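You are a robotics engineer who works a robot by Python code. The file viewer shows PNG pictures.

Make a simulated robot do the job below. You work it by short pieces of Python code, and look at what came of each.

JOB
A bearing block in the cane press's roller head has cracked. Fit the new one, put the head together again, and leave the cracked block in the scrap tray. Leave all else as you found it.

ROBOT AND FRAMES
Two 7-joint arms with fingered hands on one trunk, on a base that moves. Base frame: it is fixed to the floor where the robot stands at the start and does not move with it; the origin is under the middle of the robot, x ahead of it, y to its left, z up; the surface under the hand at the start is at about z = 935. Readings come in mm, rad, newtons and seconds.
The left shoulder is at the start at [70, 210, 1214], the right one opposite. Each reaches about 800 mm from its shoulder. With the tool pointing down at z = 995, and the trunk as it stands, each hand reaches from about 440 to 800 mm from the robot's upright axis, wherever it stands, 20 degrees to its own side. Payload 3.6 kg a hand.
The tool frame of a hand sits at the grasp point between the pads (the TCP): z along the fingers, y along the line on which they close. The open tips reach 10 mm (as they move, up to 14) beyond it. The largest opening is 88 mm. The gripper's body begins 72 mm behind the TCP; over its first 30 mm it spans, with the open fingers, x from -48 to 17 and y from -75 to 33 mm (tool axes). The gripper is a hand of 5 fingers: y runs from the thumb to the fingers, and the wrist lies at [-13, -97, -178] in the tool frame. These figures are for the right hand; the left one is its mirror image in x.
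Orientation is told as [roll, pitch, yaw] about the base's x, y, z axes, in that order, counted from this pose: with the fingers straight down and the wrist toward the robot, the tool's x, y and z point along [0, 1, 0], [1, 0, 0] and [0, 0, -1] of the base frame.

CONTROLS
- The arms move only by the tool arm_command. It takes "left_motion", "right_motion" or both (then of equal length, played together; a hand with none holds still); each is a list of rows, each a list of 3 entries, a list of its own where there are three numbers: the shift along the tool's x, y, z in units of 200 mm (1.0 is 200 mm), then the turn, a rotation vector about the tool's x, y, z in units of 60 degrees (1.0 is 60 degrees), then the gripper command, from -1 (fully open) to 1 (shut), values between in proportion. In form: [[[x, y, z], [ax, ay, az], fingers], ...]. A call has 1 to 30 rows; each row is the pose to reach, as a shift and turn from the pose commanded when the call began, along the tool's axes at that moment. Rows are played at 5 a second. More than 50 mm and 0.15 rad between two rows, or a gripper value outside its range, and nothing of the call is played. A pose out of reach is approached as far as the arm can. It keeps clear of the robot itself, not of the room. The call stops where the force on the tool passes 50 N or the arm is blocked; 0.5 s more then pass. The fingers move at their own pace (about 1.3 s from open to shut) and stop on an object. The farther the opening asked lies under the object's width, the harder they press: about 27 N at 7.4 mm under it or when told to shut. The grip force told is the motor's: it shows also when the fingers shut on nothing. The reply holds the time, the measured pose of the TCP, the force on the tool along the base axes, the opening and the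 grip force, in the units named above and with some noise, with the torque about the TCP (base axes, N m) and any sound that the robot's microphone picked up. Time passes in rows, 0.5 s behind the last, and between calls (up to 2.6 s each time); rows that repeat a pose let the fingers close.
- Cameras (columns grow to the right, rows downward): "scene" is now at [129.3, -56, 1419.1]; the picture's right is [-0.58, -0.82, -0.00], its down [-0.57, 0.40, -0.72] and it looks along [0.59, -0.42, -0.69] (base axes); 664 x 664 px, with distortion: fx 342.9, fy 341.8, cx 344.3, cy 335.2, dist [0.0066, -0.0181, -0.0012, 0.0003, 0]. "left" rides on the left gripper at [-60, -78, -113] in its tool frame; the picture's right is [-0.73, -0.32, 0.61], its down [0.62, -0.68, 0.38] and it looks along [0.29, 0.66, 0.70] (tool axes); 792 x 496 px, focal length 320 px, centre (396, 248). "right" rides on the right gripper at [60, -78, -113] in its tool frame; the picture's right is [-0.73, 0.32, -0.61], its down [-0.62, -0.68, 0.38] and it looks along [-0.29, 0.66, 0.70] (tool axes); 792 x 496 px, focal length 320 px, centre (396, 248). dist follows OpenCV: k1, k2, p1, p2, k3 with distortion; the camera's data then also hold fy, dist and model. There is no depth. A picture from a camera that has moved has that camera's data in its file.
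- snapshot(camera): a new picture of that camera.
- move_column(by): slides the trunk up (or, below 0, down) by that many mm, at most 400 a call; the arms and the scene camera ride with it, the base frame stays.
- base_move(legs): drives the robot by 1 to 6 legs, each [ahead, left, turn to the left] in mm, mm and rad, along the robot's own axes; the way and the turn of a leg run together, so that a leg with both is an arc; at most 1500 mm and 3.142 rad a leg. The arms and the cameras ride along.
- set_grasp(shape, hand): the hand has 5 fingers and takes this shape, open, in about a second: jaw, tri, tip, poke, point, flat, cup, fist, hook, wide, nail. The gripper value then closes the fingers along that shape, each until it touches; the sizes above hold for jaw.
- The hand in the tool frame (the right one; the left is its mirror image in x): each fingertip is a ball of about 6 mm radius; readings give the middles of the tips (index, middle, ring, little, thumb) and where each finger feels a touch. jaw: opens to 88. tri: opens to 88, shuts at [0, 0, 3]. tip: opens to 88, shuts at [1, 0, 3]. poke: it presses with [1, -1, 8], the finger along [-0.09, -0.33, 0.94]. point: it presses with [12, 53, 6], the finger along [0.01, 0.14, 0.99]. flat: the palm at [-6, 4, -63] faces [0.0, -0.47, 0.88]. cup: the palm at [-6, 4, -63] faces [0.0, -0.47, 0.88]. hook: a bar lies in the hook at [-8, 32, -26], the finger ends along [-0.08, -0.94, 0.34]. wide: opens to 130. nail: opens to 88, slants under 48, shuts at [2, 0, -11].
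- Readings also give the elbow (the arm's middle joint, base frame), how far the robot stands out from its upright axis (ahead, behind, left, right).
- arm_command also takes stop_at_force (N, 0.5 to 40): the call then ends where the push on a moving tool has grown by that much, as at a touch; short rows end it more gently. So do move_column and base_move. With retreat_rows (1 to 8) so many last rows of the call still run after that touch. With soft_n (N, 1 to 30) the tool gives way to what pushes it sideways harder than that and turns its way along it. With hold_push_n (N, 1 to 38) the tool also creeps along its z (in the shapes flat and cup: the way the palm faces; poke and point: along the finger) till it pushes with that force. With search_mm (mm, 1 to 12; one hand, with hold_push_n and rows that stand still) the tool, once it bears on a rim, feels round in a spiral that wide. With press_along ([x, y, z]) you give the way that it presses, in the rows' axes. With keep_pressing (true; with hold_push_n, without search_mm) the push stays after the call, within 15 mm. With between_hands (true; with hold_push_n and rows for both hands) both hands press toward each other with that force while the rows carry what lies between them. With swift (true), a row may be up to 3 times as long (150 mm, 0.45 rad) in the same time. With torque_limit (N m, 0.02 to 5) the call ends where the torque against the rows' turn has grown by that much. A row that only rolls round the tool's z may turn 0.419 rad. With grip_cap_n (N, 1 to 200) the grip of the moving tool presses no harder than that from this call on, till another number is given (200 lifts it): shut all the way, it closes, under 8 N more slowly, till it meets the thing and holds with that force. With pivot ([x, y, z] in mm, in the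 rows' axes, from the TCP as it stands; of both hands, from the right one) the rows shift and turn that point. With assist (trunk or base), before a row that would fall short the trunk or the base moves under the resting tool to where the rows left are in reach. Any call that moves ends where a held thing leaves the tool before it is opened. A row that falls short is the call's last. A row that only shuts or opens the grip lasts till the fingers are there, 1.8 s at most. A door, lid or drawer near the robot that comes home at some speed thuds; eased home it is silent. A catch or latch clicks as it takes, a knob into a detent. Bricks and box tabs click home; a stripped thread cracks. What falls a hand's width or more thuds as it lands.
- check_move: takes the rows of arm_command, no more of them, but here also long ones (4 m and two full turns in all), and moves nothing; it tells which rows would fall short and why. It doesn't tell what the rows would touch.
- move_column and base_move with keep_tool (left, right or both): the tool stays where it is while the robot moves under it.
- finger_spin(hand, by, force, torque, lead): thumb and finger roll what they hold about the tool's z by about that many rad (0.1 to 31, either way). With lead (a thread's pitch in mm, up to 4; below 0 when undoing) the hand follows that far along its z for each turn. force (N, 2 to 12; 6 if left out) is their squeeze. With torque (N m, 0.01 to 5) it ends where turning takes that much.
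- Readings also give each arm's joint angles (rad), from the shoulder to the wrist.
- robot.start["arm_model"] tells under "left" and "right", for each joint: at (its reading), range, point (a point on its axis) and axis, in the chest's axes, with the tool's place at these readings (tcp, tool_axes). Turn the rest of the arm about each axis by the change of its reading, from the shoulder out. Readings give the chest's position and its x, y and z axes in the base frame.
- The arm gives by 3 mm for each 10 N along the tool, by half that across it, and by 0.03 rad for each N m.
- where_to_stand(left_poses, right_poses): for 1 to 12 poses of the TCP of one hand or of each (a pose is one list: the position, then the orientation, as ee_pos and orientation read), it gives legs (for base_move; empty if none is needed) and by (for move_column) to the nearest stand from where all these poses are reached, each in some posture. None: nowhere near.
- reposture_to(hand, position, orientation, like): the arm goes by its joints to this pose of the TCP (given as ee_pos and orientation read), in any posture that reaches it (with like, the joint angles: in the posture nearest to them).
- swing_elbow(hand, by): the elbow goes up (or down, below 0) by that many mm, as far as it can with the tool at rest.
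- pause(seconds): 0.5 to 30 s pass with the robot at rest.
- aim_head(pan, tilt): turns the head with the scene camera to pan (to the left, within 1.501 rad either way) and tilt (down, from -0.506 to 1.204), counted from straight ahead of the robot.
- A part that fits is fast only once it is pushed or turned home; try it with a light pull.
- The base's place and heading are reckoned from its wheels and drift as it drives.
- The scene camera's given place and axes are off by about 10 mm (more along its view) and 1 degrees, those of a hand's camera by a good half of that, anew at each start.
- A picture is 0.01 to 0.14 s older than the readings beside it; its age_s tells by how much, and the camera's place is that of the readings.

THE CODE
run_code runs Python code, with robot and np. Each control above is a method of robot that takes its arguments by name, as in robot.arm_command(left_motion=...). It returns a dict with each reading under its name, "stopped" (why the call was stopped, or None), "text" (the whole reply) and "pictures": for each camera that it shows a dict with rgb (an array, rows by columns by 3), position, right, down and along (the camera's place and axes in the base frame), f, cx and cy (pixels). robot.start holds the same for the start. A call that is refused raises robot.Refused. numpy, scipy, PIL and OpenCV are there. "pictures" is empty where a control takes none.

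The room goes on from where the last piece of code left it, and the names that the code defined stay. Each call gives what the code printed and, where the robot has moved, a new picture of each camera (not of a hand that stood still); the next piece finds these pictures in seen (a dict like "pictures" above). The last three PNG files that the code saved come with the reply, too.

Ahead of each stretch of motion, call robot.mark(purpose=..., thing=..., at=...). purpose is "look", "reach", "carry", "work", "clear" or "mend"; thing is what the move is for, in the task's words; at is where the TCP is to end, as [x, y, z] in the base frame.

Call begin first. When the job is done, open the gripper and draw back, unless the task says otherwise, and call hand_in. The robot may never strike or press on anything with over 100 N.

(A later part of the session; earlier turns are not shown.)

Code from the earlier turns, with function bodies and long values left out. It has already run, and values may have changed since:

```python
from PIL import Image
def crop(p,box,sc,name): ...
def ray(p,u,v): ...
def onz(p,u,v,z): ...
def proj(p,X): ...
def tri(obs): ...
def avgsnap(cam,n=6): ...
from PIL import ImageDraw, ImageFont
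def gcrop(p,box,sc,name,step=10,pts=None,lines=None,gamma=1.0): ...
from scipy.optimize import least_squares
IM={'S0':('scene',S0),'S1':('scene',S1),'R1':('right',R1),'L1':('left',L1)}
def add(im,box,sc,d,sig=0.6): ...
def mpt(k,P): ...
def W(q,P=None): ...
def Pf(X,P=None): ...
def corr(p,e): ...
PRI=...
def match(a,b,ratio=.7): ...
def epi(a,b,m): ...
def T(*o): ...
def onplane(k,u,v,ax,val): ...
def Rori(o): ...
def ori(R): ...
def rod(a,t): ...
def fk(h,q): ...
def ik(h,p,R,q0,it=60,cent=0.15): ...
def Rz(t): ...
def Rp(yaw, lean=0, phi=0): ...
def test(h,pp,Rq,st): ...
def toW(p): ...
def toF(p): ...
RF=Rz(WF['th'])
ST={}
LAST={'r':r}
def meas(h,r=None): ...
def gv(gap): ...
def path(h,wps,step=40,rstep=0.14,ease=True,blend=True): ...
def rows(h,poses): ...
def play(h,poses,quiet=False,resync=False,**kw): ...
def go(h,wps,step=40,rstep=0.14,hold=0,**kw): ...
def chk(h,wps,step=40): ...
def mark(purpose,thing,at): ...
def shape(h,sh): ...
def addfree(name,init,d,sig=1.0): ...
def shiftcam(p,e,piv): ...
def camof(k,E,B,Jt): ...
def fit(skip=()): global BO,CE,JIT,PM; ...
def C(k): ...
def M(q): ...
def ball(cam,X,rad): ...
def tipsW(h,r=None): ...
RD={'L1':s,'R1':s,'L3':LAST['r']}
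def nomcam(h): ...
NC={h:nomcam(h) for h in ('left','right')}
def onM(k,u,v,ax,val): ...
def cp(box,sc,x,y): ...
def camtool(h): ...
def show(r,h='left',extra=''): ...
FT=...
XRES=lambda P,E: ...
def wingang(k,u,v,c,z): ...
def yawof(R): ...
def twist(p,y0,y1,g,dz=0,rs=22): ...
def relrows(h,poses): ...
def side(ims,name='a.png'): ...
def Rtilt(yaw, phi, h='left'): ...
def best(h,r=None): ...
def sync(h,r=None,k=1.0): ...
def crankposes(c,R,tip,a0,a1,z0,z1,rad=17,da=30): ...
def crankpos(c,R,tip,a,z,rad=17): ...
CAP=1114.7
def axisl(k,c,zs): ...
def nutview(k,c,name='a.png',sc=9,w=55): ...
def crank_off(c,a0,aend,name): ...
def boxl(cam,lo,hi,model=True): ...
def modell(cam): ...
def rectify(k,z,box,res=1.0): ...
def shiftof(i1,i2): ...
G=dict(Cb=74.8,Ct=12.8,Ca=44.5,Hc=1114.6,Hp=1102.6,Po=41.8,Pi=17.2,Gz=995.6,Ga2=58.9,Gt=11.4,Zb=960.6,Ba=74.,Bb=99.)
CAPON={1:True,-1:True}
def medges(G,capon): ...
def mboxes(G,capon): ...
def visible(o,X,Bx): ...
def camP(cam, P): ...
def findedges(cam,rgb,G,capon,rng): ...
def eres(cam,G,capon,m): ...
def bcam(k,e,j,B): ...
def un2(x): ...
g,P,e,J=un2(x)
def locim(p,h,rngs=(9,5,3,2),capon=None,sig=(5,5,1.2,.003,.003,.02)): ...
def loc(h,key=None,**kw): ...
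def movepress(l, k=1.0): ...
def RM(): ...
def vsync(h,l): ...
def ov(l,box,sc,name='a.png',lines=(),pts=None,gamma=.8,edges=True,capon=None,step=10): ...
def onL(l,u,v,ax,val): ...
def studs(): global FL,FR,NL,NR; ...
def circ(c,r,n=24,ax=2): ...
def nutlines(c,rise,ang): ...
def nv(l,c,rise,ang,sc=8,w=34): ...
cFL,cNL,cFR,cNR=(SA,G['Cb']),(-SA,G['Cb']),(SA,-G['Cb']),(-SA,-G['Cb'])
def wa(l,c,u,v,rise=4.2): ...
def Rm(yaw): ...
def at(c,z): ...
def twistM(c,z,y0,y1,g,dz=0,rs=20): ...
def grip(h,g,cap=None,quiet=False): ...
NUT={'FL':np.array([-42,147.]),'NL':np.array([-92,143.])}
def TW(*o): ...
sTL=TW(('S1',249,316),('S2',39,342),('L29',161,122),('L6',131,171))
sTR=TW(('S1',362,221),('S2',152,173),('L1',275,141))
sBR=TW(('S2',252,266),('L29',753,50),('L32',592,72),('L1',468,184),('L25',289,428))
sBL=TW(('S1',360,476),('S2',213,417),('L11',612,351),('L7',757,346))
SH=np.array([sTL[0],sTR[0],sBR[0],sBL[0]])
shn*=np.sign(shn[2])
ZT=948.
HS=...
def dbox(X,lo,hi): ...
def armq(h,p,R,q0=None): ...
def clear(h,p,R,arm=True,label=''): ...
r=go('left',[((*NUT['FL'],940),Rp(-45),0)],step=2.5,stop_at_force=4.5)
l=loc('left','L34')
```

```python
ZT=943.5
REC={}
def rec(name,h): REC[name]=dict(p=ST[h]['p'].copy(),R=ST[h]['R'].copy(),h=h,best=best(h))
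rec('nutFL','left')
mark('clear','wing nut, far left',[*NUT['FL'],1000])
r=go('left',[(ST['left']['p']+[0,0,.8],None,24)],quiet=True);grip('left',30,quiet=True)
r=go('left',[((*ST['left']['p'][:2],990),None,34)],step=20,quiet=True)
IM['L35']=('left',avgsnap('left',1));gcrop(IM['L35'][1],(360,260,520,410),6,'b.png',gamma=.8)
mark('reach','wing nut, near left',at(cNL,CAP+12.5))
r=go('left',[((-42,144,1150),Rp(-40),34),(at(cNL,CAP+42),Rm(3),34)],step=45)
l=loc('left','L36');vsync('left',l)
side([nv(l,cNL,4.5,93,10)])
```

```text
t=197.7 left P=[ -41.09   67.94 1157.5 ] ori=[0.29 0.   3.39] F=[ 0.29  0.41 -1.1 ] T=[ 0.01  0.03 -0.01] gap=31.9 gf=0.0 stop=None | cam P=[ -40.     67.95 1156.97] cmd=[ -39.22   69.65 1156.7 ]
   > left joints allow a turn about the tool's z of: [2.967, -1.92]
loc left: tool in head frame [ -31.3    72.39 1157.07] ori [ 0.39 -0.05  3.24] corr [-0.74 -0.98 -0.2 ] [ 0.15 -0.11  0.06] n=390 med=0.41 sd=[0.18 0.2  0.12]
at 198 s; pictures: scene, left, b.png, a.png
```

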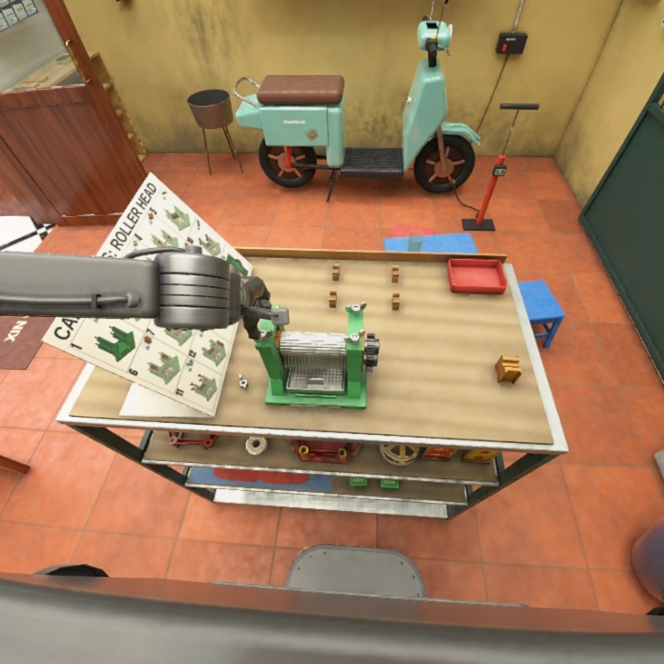

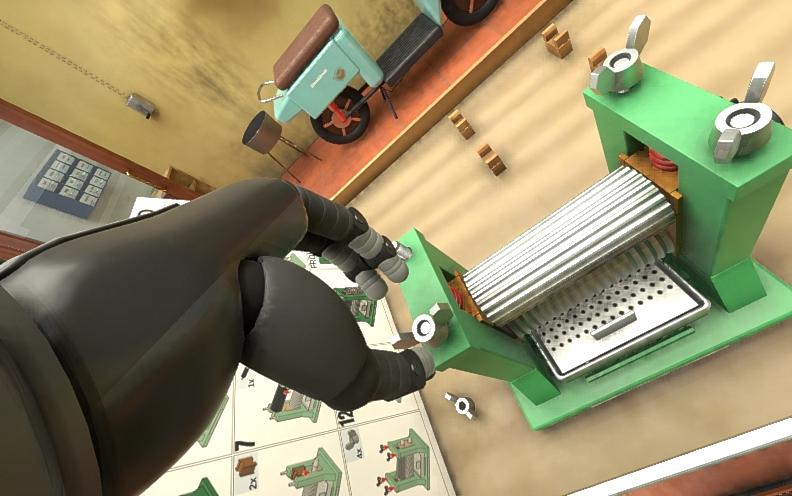

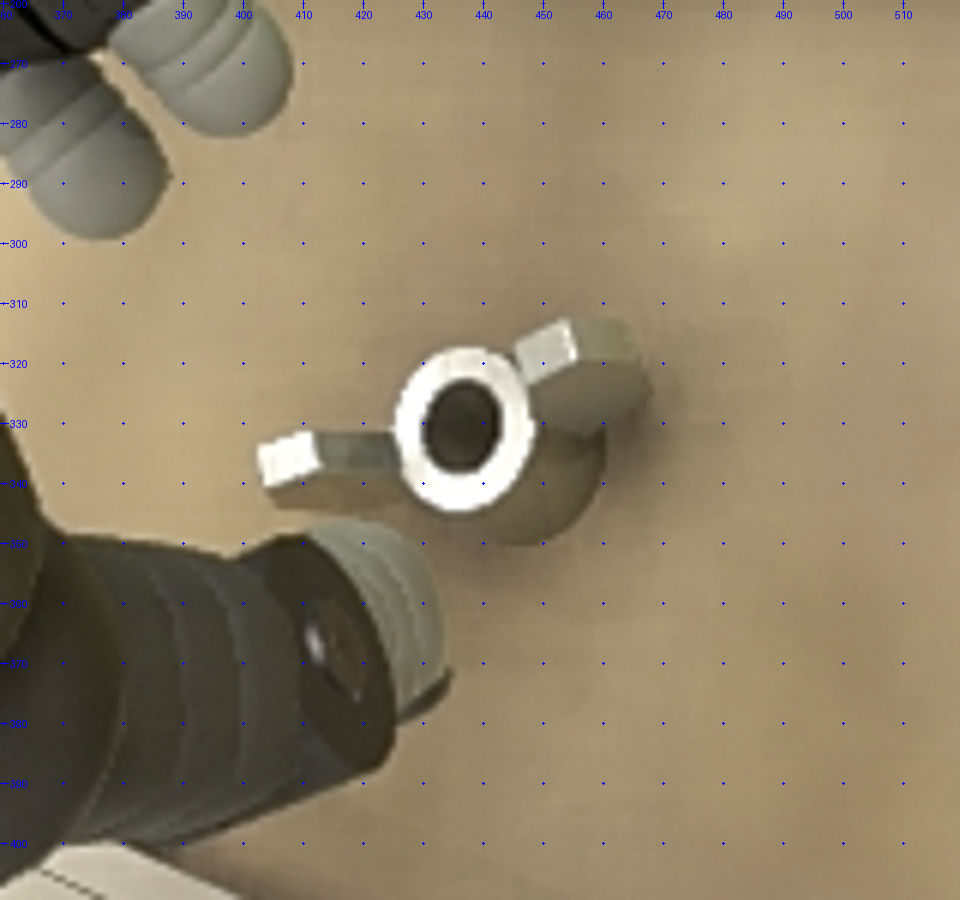

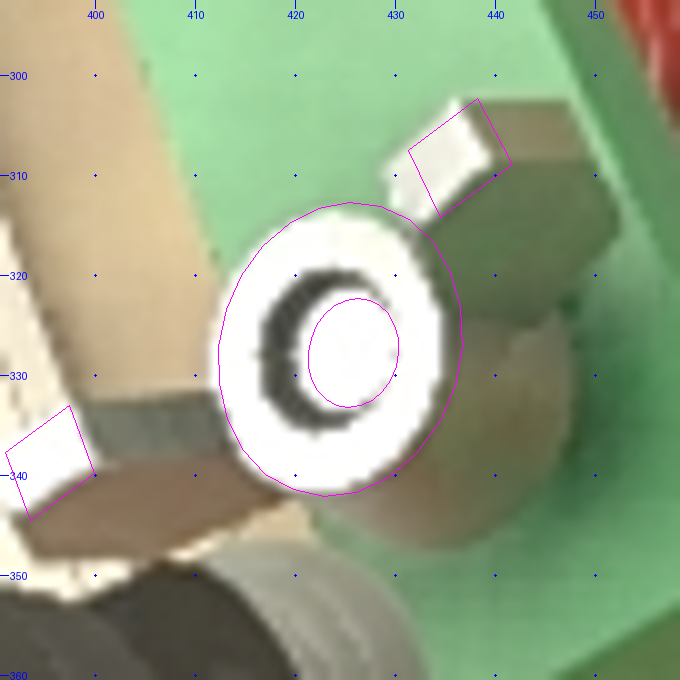

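```python
r=go('left',[(at(cNL,CAP+14),Rm(3),32)],step=12,quiet=True)
mark('work','wing nut, near left',at(cNL,CAP+32))
r=grip('left',0,12)
r=play('left',twistM(cNL,CAP+14,3,35,0,dz=3.5,rs=10)+[(at(cNL,CAP+17.5),Rm(35),0)]*2,torque_limit=.4);print(r['left_fingertips'])
IM['L37']=('left',avgsnap('left',1));gcrop(IM['L37'][1],(365,285,425,345),9,'a.png',gamma=.8)
```

```text
t=201.0 left P=[ -39.55   69.36 1128.8 ] ori=[-0.11  0.11  3.39] F=[ 0.69 -0.2  -0.4 ] T=[ 0.   -0.01 -0.01] gap=8.9 gf=9.0 stop=None | cam P=[ -38.47   71.14 1129.64] cmd=[ -39.22   69.65 1128.7 ]
   > left_mean force: [0.54, -0.19, 0.03]
   > left_touch: [[-5.0, 5.8, 3.6], [6.7, 4.6, 4.1], -, -, [0.2, -8.3, 2.2]]
   > right_mean force: [-0.09, 0.05, 0.2]
   > left joints allow a turn about the tool's z of: [0.873, -1.745]
[[-7.0, 7.5, 2.4], [8.1, 8.3, 2.6], [20.4, -5.5, -51.1], [30.0, -7.1, -56.1], [-1.2, -12.6, 2.4]]
t=202.7 left P=[ -38.9   70.3 1132.5] ori=[-0.23  0.4  35.24] F=[-0.7  -0.43 -0.8 ] T=[0.01 0.   0.01] gap=9.0 gf=12.0 stop=None | cam P=[ -38.82   71.2  1133.  ] cmd=[ -39.22   69.65 1132.2 ]
   > left_mean force: [-0.21, 0.64, -0.36]
   > left_touch: [[-5.1, 4.8, 2.6], [5.5, 6.5, 4.2], -, -, [0.7, -7.8, 2.7]]
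   > right_mean force: [-0.06, 0.25, 0.41]
   > left joints allow a turn about the tool's z of: [1.222, -1.222]
[[-7.9, 7.9, 3.5], [7.6, 9.2, 3.4], [20.7, -4.2, -54.1], [31.1, -3.7, -59.0], [0.3, -12.0, 2.1]]
at 203 s; pictures: scene, left, a.png
```

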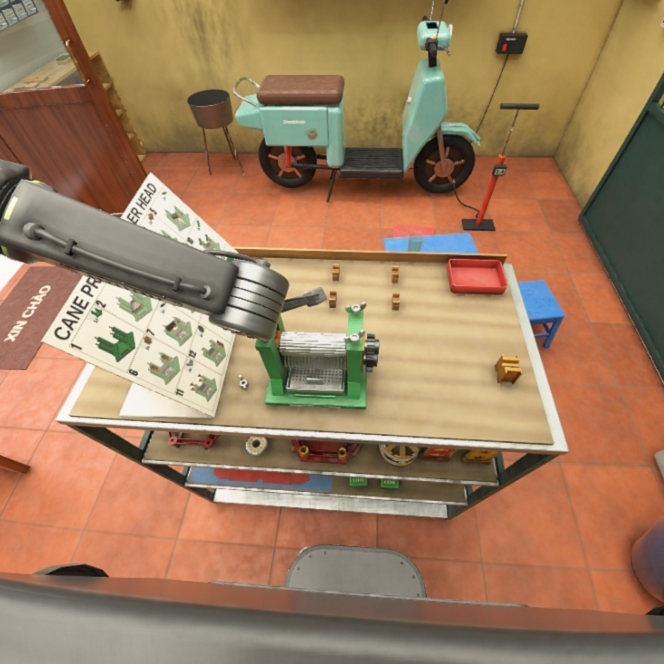

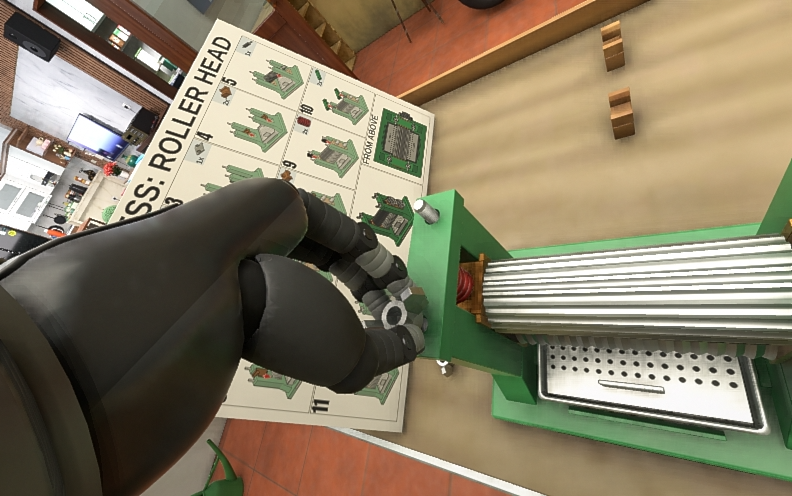

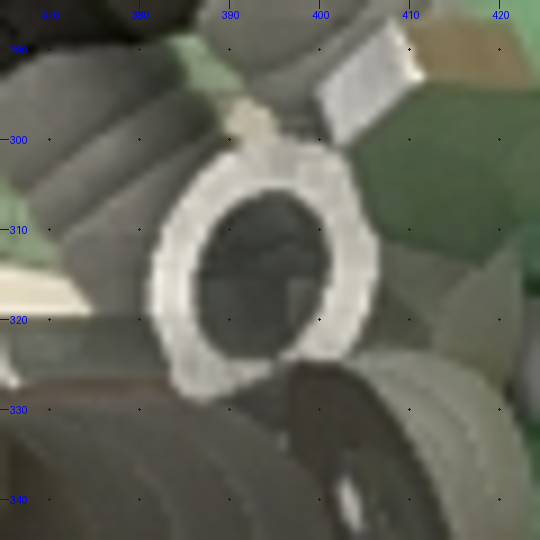

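```python
def setdown(h,xy,R,zc,name,key,opengap=30,lift=45,force=4.5,slow=2.5,above=10):
    r=go(h,[((*xy,zc-8),R,None)],step=slow,stop_at_force=force)
    if not r['stopped']: print('no touch');return r
    rec(key,h);mark('clear',name,[*xy,zc+lift])
    grip(h,opengap,quiet=True)
    r=go(h,[((*ST[h]['p'][:2],zc+lift),None,None)],step=20,quiet=True);return r
mark('carry','wing nut, near left',[*NUT['NL'],953])
r=go('left',[(at(cNL,CAP+32),Rm(32),0)],step=5,stop_at_force=7,quiet=True)
assert not r['stopped']
r=go('left',[(at(cNL,CAP+42),Rm(20),0),((NUT['NL'][0]+5,NUT['NL'][1]-8,CAP+30),Rp(-40),0),((*NUT['NL'],1080),Rp(-45),0),((*NUT['NL'],963),Rp(-45),0)],step=40)
r=setdown('left',NUT['NL'],Rp(-45),953,'wing nut, near left','nutNL')
IM['L38']=('left',avgsnap('left',1));gcrop(IM['L38'][1],(360,260,520,410),6,'b.png',gamma=.8)
```

```text
t=207.8 left P=[-92.92 143.9  963.8 ] ori=[ -0.29  -0.06 -45.14] F=[-0.11 -0.98 -0.5 ] T=[ 0.03 -0.    0.02] gap=8.6 gf=11.9 stop=None | cam P=[-92.15 144.8  961.81] cmd=[-92. 143. 963.]
   > left_touch: [[-5.7, 4.2, 3.2], [3.6, 6.5, 4.8], -, -, [0.8, -7.4, 2.4]]
   > left joints allow a turn about the tool's z of: [0.175, -1.222]
t=209.8 left P=[-91.88 143.6  953.  ] ori=[ -0.17  -0.06 -45.14] F=[-0.75  0.39  2.7 ] T=[0.01 0.04 0.01] gap=8.6 gf=11.4 stop=stopped in row 7 (left hand): the force on the tool changed by as much as was asked; the commanded pose now lies on the row's line, as far along as the tool got | cam P=[-91.19 143.64 952.83] cmd=[-91.53 143.62 952.91]
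   > left_touch: [[-5.4, 4.7, 3.5], [4.3, 5.3, 4.9], -, -, [0.3, -8.9, 2.9]]
   > left joints allow a turn about the tool's z of: [0.175, -1.222]
   > stopped in row 7 (left hand): the force on the tool changed by as much as was asked; the commanded pose now lies on the row's line, as far along as the tool got
at 213 s; pictures: scene, left, b.png
```

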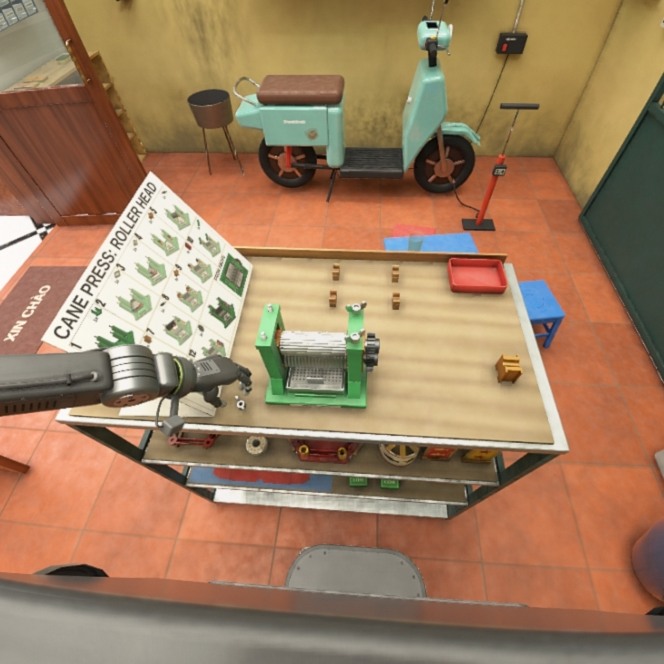

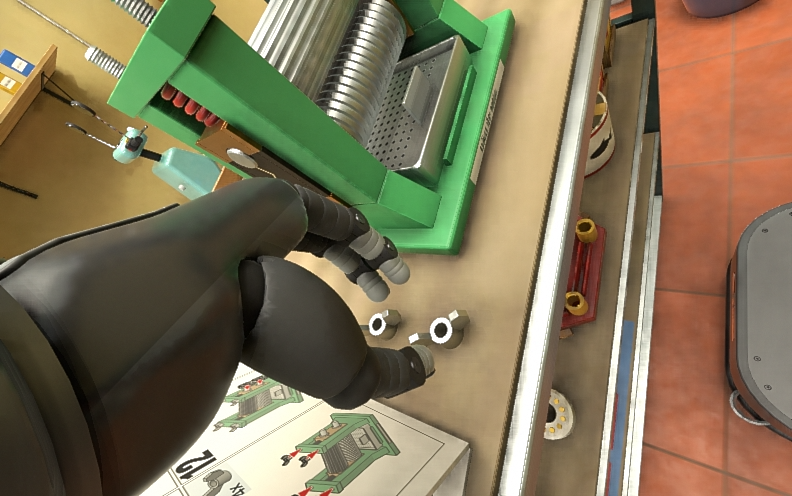

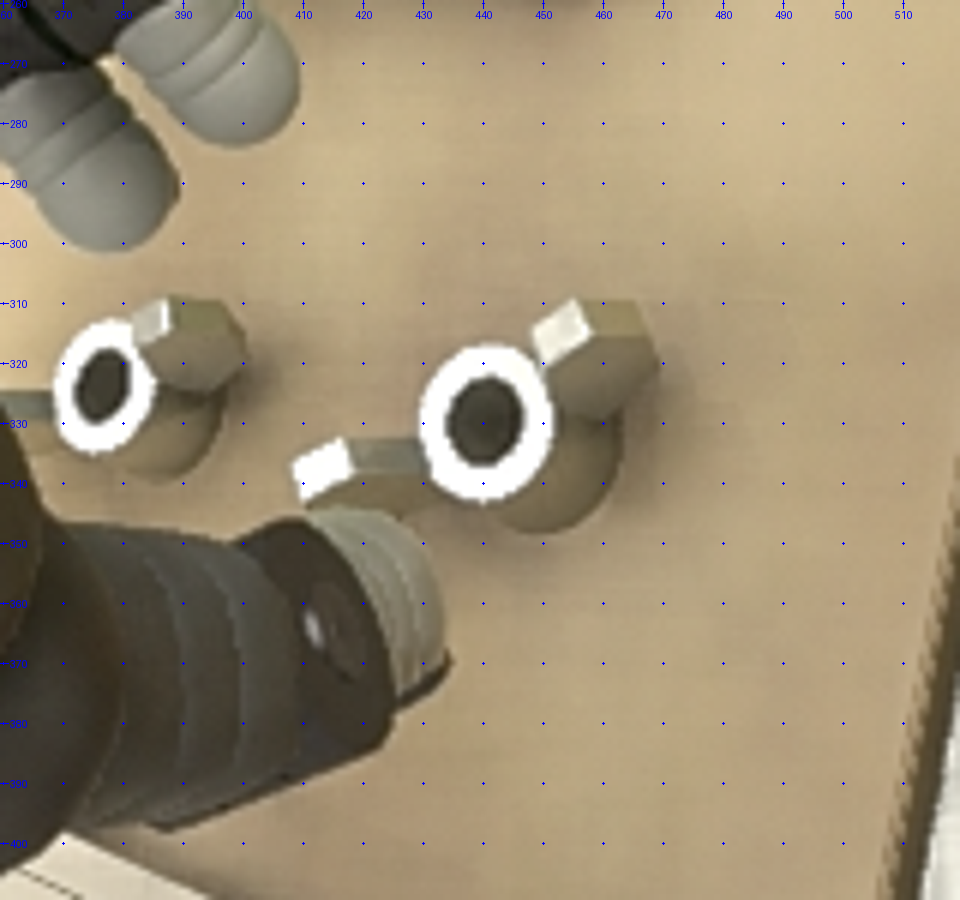

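```python
sync('right')
mark('reach','wing nut, near right',at(cNR,CAP+14))
shape('right','tri')
wp=[(at(cNR,CAP+48),Rm(35),40)]
chk('right',wp)
r=go('right',wp,step=45);print(r['right_fingertips'],r['right_joint angles'])
l=loc('right','R3',sig=(5,5,4,.008,.008,.02));RD['R3']=r
ov(l,(130,130,470,496),3,'a.png',step=20,lines=nutlines(cNR,5,125)+nutlines(cFR,5,110))
gcrop(l['rgb'],(330,200,480,400),5,'b.png',lines=[ball(corr(IM['R3'][1],CE['right']),X,6) for X in tipsW('right')],gamma=.8)
```

```text
[[7.0, 49.6, 2.1], [-6.7, 50.1, 3.4], [-22.7, -6.1, -42.4], [-31.5, -8.1, -46.7], [-0.1, -49.7, 1.6]] 86.5
every row is in reach
right fingertips at the last pose, as now bent (base frame): [[502.0, -225.0, 1162.0], [507.0, -238.0, 1161.0], [458.0, -269.0, 1208.0], [460.0, -279.0, 1211.0], [410.0, -263.0, 1163.0]]
t=217.6 right P=[ -39.84  -79.98 1163.2 ] ori=[-0.4  -0.11 35.59] F=[-0.02  0.73 -0.2 ] T=[-0.   -0.02  0.02] gap=40.3 gf=0.1 stop=None | cam P=[ -39.21  -77.78 1162.67] cmd=[ -38.04  -79.74 1162.7 ]
   > right joints allow a turn about the tool's z of: [2.094, -2.269]
[[6.5, 25.4, 2.5], [-7.9, 26.3, 3.7], [-21.2, -6.2, -46.9], [-30.6, -7.0, -51.7], [-0.5, -25.8, 1.5]] [1.379, 0.517, -1.56, 2.08, 0.833, -1.218, 1.038]
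loc right: tool in head frame [ -28.71  -72.66 1163.01] ori [-0.28 -0.03 35.05] corr [ 2.27 -0.15  0.27] [-0.   -0.03  0.11] n=329 med=0.29 sd=[0.3  0.37 0.24]
at 218 s; pictures: scene, right, a.png, b.png
```

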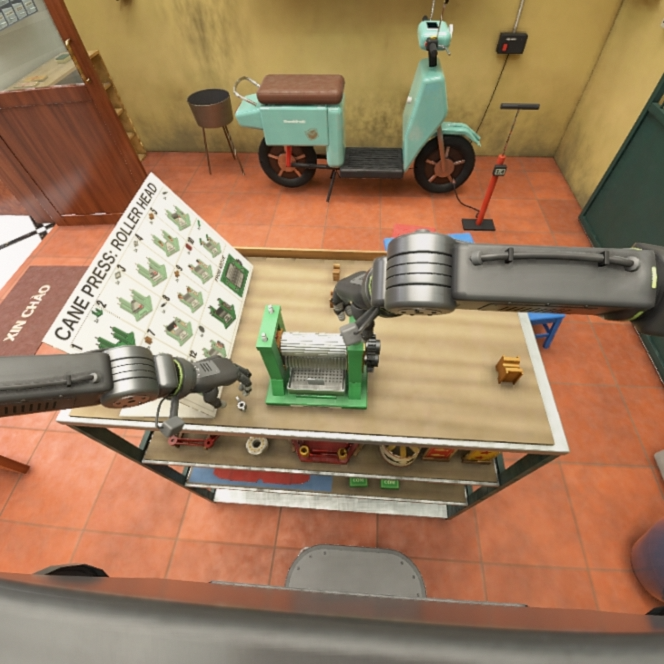

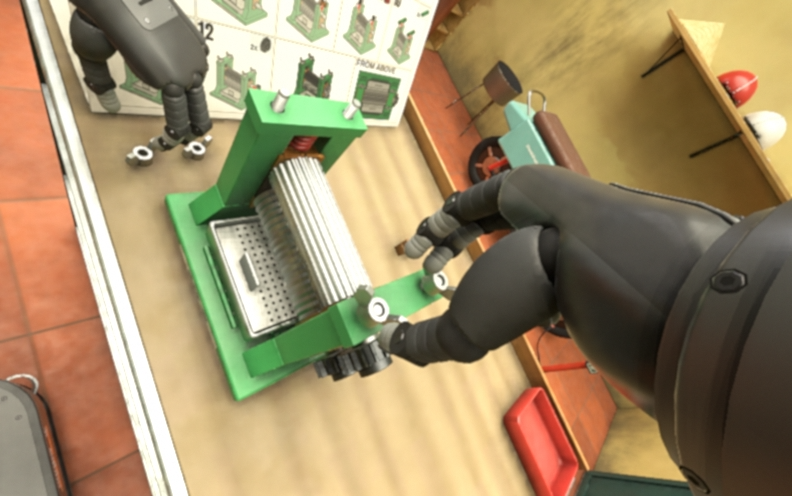

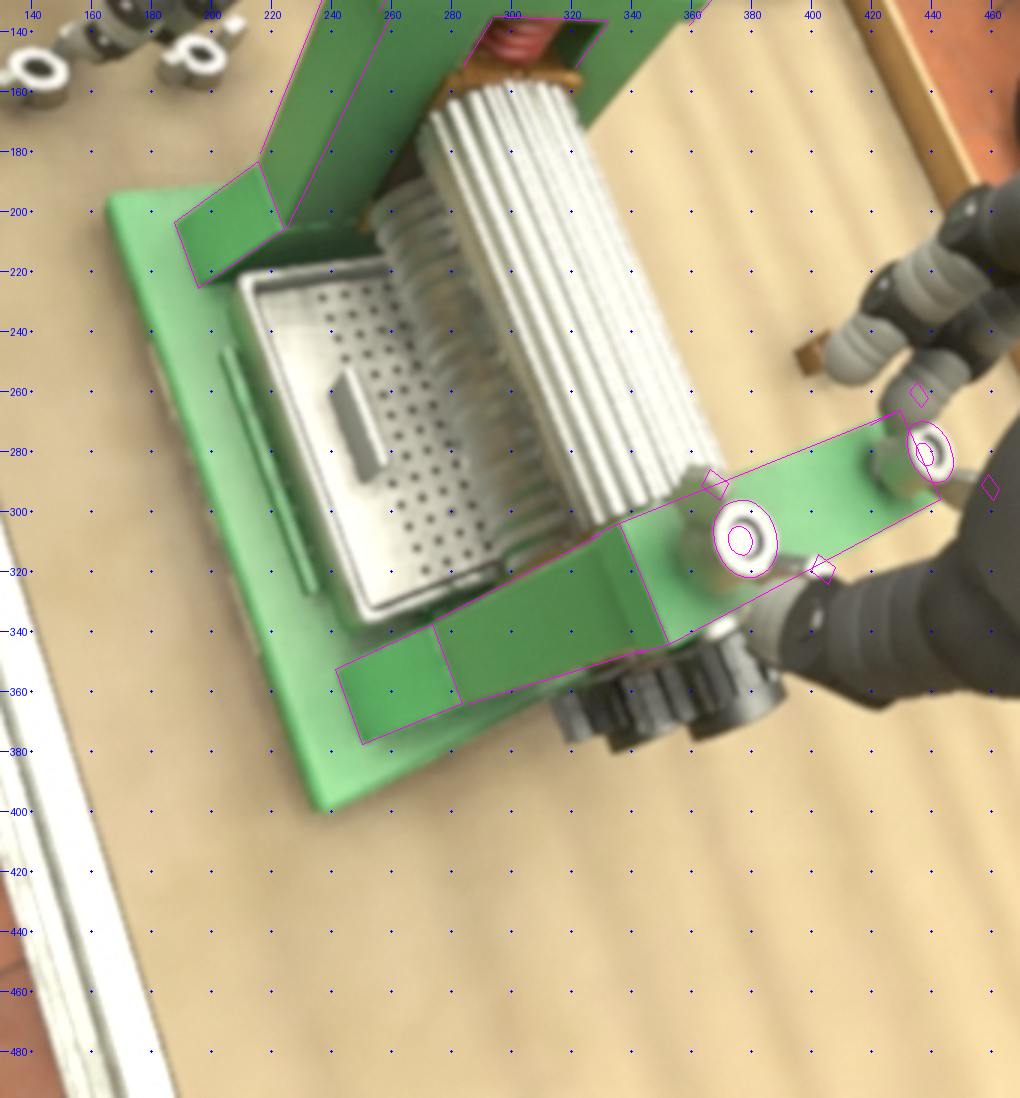

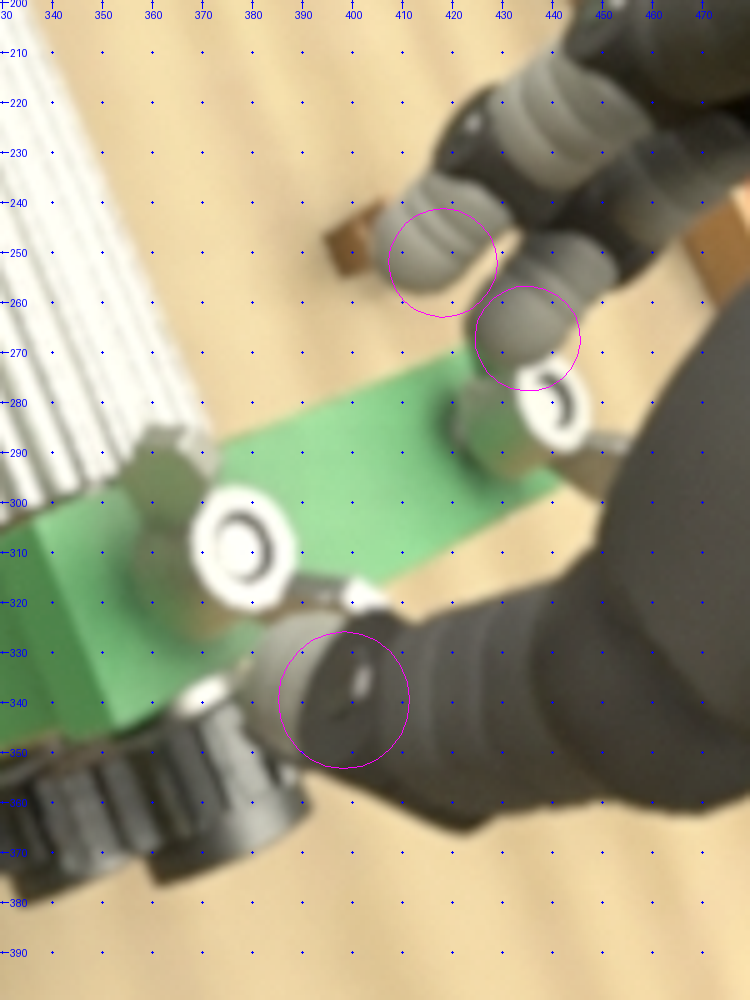

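```python
P_OLD=dict(P)
FT+=[('right',[6.9,25.7,2.8],(414,247.5),2.),('right',[-7.3,26.1,3.4],(432.5,263),2.),('right',[-0.3,-26.2,1.8],(392.5,337.5),3.5)]
CALIM={'right':[('R1',P_OLD,dict(CAPON)),('R3',dict(PM),dict(CAPON))]}
def calib(h):
    L=CALIM[h];x=np.r_[CE[h],np.zeros(6*len(L))]
    for rng in (5,3,2):
        ms=[findedges(camP(bcam(k,x[:6],x[6+6*i:12+6*i],BO),Pp),IM[k][1]['rgb'],G,co,rng) for i,(k,Pp,co) in enumerate(L)]
        def res(x):
            e=x[:6];J=x[6:].reshape(-1,6)
            r=[eres(camP(bcam(k,e,J[i],BO),Pp),G,co,ms[i])/.9 for i,(k,Pp,co) in enumerate(L)]
            r+=[(J/[1.2,1.2,.8,.0015,.0015,.0015]).ravel(),e/PRI[h]/2,np.concatenate([(proj(corr(NC[h],e),X)[0]-uv)/sg for hh,X,uv,sg in FT if hh==h])]
            return np.concatenate(r)
        x=least_squares(res,x,x_scale='jac',loss='soft_l1',max_nfev=10).x
    print(h,'was',CE[h][:3],np.degrees(CE[h][3:]),'now',x[:3],np.degrees(x[3:6]));CE[h]=x[:6].copy();print(x[6:].reshape(-1,6)[:,:3])
    print(np.array([proj(corr(NC[h],CE[h]),X)[0]-uv for hh,X,uv,sg in FT if hh==h]).round(1).tolist())
calib('right')
l=loc('right');side([nv(l,cNR,5,125,10,30),nv(l,cFR,5,110,10,30)])
```

```text
right was [ -7.68   4.35 -14.56] [-0.88 -0.52 -0.09] now [ -6.66   4.26 -12.82] [-0.91 -0.62 -0.18]
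[[ 0.24 -0.91 -0.14]
 [ 0.85 -0.69 -0.14]]
[[-0.4, 1.9], [-1.6, 0.8], [-3.1, 1.5], [-1.3, -4.9], [0.8, 0.6], [-0.5, 0.6], [1.1, -1.4]]
loc right: tool in head frame [ -30.47  -72.56 1163.75] ori [-0.27 -0.11 34.95] corr [0.38 0.04 0.88] [ 0.05 -0.1   0.01] n=327 med=0.28 sd=[0.3  0.36 0.24]
at 218 s; pictures: a.png
```

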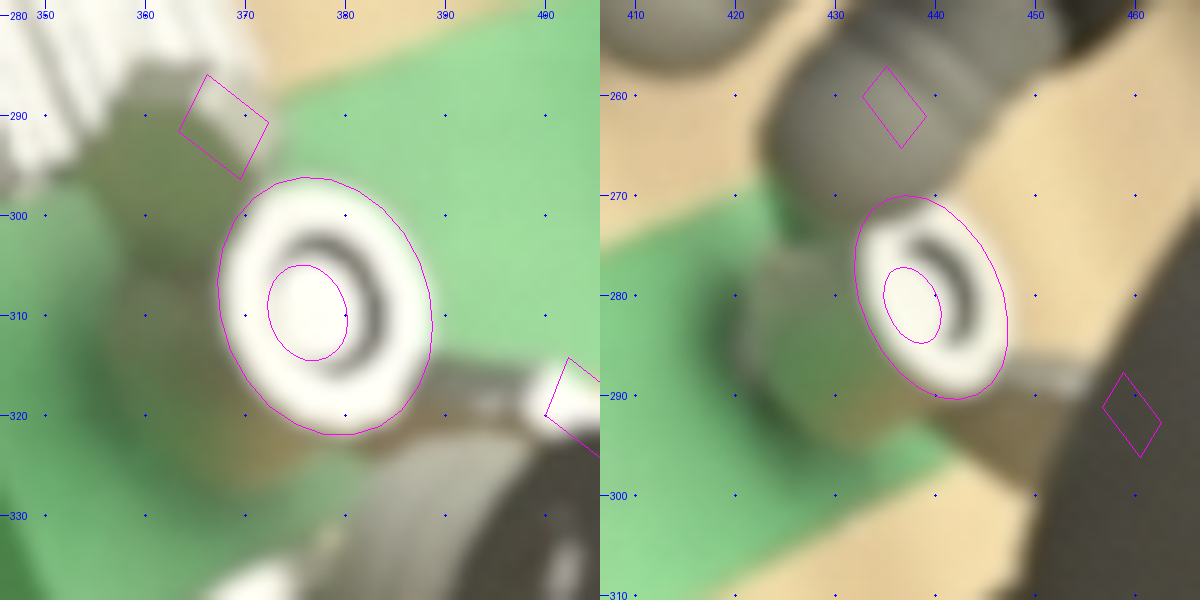

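```python
vsync('right',l)
r=go('right',[(at(cNR,CAP+14),Rm(35),32)],step=12,quiet=True)
mark('work','wing nut, near right',at(cNR,CAP+32))
r=grip('right',0,12)
r=play('right',twistM(cNR,CAP+14,35,75,0,dz=3.0,rs=10)+[(at(cNR,CAP+17),Rm(75),0)]*2,torque_limit=.4);print(r['right_fingertips'])
l=loc('right','R4');gcrop(IM['R4'][1],(375,265,445,335),9,'a.png',gamma=.8)
```

```text
t=221.0 right P=[ -39.15  -82.17 1128.8 ] ori=[ 0.29  0.17 35.59] F=[ 1.44 -0.59  1.7 ] T=[-0.01 -0.01  0.02] gap=6.9 gf=8.2 stop=None | cam P=[ -38.04  -80.69 1128.22] cmd=[ -38.04  -79.74 1128.7 ]
   > left_mean force: [0.03, 0.02, 0.12]
   > right_mean force: [0.45, -0.12, 0.3]
   > right_touch: [[4.0, 7.5, 3.4], [-5.0, 7.5, 5.4], -, -, [-0.1, -5.7, 2.6]]
   > right joints allow a turn about the tool's z of: [2.094, -2.443]
[[6.9, 11.5, 3.3], [-7.0, 9.7, 3.2], [-20.7, -5.9, -50.6], [-30.3, -6.9, -55.6], [0.0, -10.1, 3.2]]
t=222.9 right P=[ -37.75  -81.94 1129.4 ] ori=[ 0.29 -0.29 75.75] F=[ 4.31 -1.37 -7.9 ] T=[-0.05 -0.04 -0.06] gap=6.9 gf=11.8 stop=None | cam P=[ -36.69  -83.33 1128.45] cmd=[ -38.04  -79.74 1131.7 ]
   > left_mean force: [0.14, -0.03, 0.03]
   > right_mean force: [3.42, -3.06, -7.38]
   > right_touch: [[6.1, 8.4, 3.8], [-3.5, 7.8, 7.8], -, -, [1.1, -4.9, 2.9]]
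   > right joints allow a turn about the tool's z of: [2.793, -1.745]
[[8.2, 9.8, 2.8], [-7.0, 9.7, 3.2], [-20.6, -5.3, -54.9], [-30.8, -4.3, -59.1], [1.1, -8.3, 2.5]]
loc right: tool in head frame [ -29.39  -77.17 1130.26] ori [ 0.26 -0.26 74.88] corr [-1.21  1.54  1.77] [ 0.04  0.   -0.32] n=283 med=0.46 sd=[0.32 0.25 0.33]
at 223 s; pictures: scene, right, a.png
```

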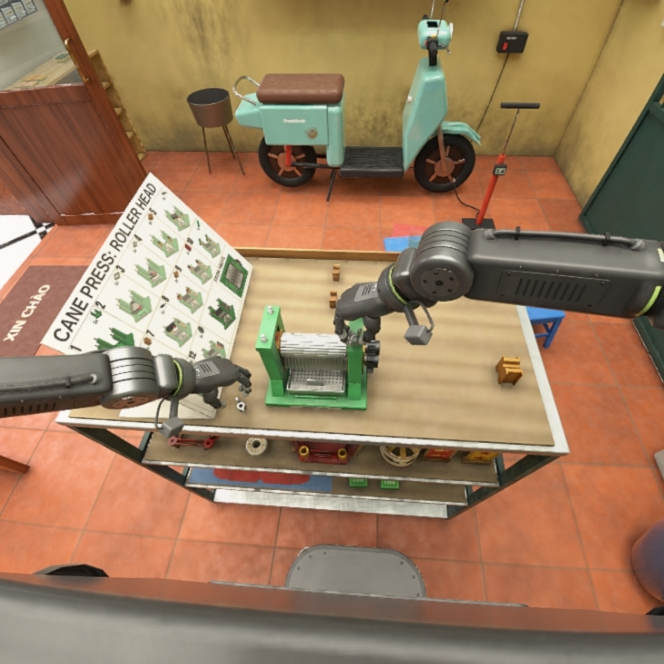

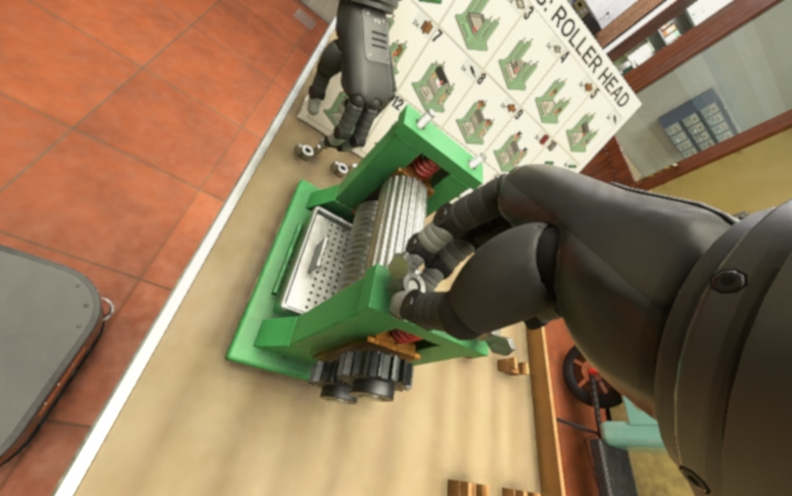

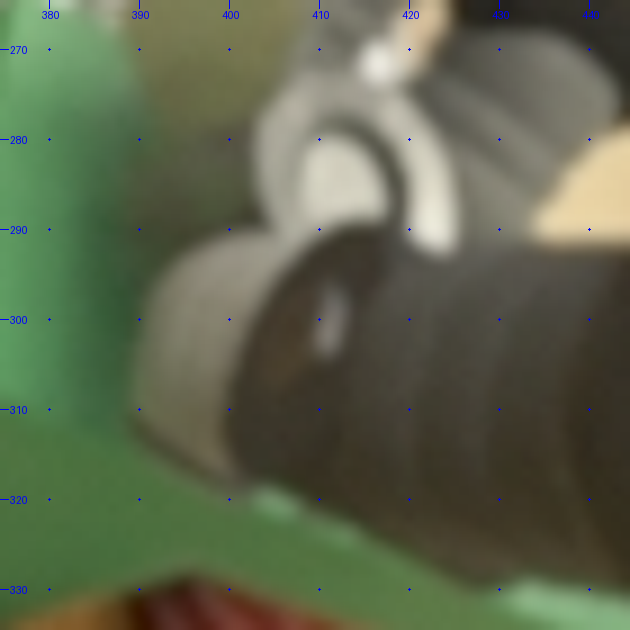

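```python
def twistM(c,z,y0,y1,g,dz=0,rs=20,off=(0,0,0)):
    if np.any(off): rs=min(rs,8)
    n=int(np.ceil(abs(y1-y0)/rs))+1; w=np.ones(n);w[0]=w[-1]=.5;ts=np.cumsum(w)/w.sum()
    return [(at(c,z+dz*t)-Rm(y0+(y1-y0)*t)@np.array(off,float),Rm(y0+(y1-y0)*t),g) for t in ts]
ps=twistM(cNR,CAP+16.3,75,150,0,dz=.3,off=(0.3,1.8,0))
print(robot.check_move(right_motion=rows('right',ps))['text'][:160])
r=play('right',ps+[ps[-1]]*2,torque_limit=.4);print(r['right_fingertips'])
l=loc('right','R5');gcrop(IM['R5'][1],(375,265,445,335),9,'a.png',gamma=.8)
```

```text
every row is in reach
right fingertips at the last pose, as now bent (base frame): [[446.0, -248.0, 1129.0], [457.0, -238.0, 1128.0], [477.0, -239.0, 1187.0], [
t=225.6 right P=[ -36.62  -80.22 1129.7 ] ori=[ -0.17  -0.34 150.52] F=[ 2.82  2.35 -6.9 ] T=[-0.05 -0.07 -0.04] gap=6.2 gf=12.1 stop=None | cam P=[ -34.62  -79.52 1129.2 ] cmd=[ -36.32  -80.37 1131.3 ]
   > left_mean force: [-0.24, 0.27, -0.22]
   > right_mean force: [2.68, 0.89, -7.45]
   > right_touch: [[7.9, 6.6, 2.6], [-3.8, 8.3, 8.4], -, -, [0.3, -5.2, 3.1]]
   > right joints allow a turn about the tool's z of: [1.222, -0.349]
[[8.2, 9.8, 2.8], [-8.4, 9.9, 3.9], [-20.6, -5.3, -54.9], [-30.8, -4.3, -59.1], [-0.6, -8.4, 2.1]]
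loc right: tool in head frame [ -28.64  -75.44 1130.03] ori [ -0.07  -0.44 149.82] corr [-2.06 -0.75  0.96] [-0.13  0.12 -0.08] n=226 med=0.26 sd=[0.26 0.17 0.24]
at 226 s; pictures: scene, right, a.png
```

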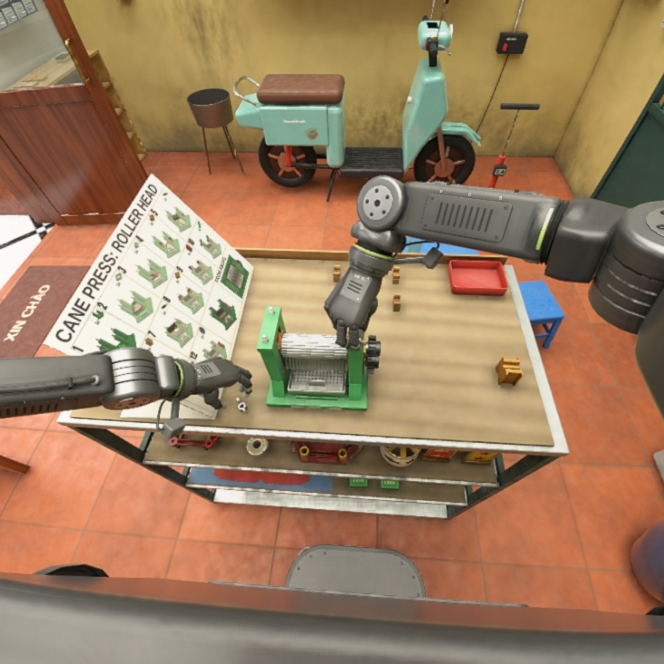

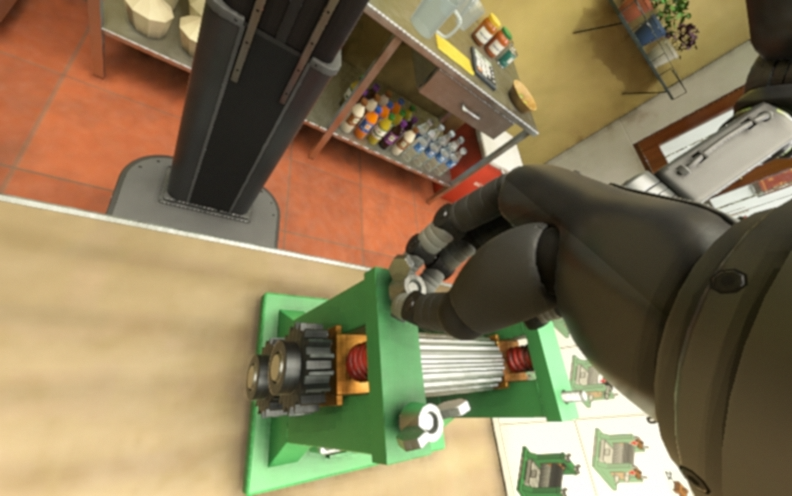

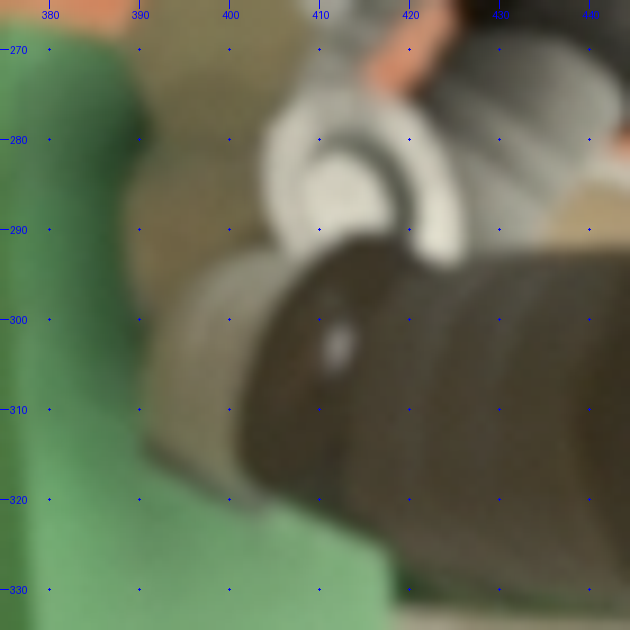

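```python
CALIM['right']+=[('R4',dict(PM),dict(CAPON)),('R5',dict(PM),dict(CAPON))]
r=go('right',[(at(cNR,CAP+14.3),Rm(150),0)],quiet=True)
grip('right',46,quiet=True)
r=play('right',twistM(cNR,CAP+14.3,150,-33,46,dz=-.5))
l=loc('right','R6');CALIM['right']+=[('R6',dict(PM),dict(CAPON))];calib('right');l=loc('right');vsync('right',l)
side([nv(l,cNR,5,57,10,30)])
```

```text
t=232.5 right P=[ -38.83  -82.18 1129.3 ] ori=[  0.06   0.06 -32.48] F=[ 0.59 -0.55 -0.3 ] T=[-0.02  0.02  0.01] gap=45.9 gf=0.0 stop=None | cam P=[ -38.33  -82.2  1128.46] cmd=[ -38.04  -79.74 1128.5 ]
   > right joints allow a turn about the tool's z of: [1.047, -3.665]
loc right: tool in head frame [ -29.12  -76.15 1130.56] ori [ -0.5    0.31 -33.54] corr [3.19 1.94 1.96] [-0.26  0.5  -0.59] n=253 med=0.34 sd=[0.28 0.21 0.15]
right was [ -6.66   4.26 -12.82] [-0.91 -0.62 -0.18] now [ -6.8    3.5  -13.32] [-0.96 -0.56 -0.11]
[[ 0.3  -0.23 -0.02]
 [ 0.87 -0.05  0.28]
 [ 0.79 -0.89 -0.24]
 [-0.1  -1.62  0.33]
 [-0.44 -2.28 -0.82]]
[[-0.6, 2.9], [-1.8, 1.7], [-3.4, 2.4], [-0.9, -3.9], [0.7, 1.7], [-0.6, 1.5], [1.3, -0.3]]
loc right: tool in head frame [ -29.45  -76.62 1129.96] ori [ -0.48   0.36 -33.39] corr [2.68 1.29 1.46] [-0.22  0.54 -0.45] n=252 med=0.30 sd=[0.29 0.2  0.15]
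at 233 s; pictures: scene, right, a.png
```

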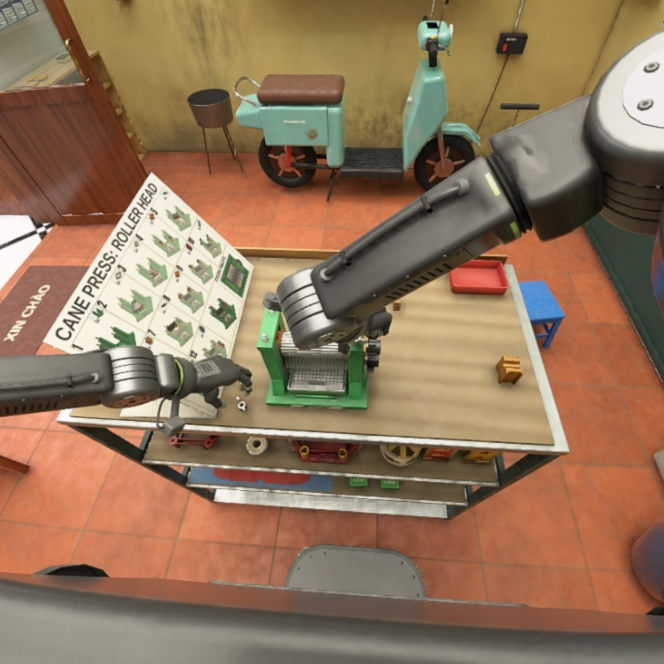

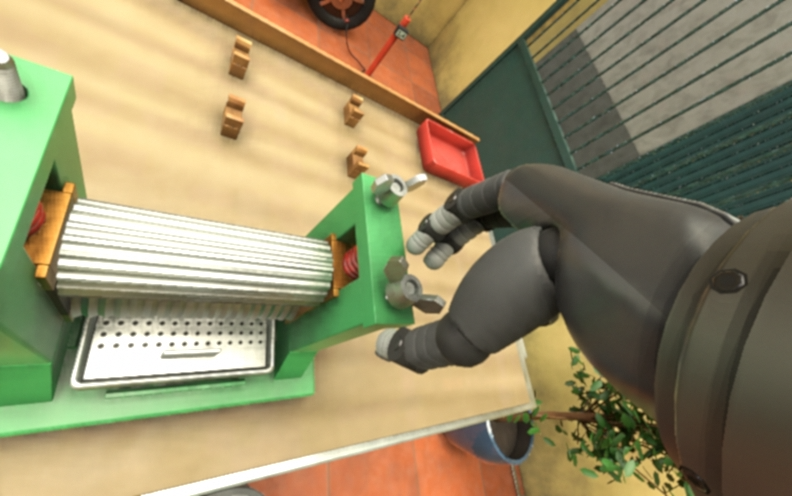

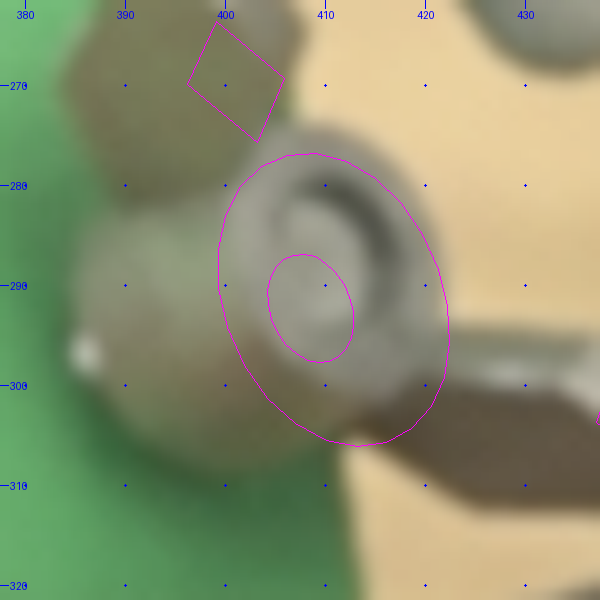

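```python
ov(l,(0,40,450,440),2.8,'a.png',step=20,pts=None)
im=Image.open('a.png');d=ImageDraw.Draw(im)
for u,v in l['m'][2]: x,y=(u+.5)*2.8,(v-40+.5)*2.8;d.ellipse([x-2,y-2,x+2,y+2],fill=(255,0,0))
im.save('a.png')
```

```text
at 233 s; pictures: a.png
```

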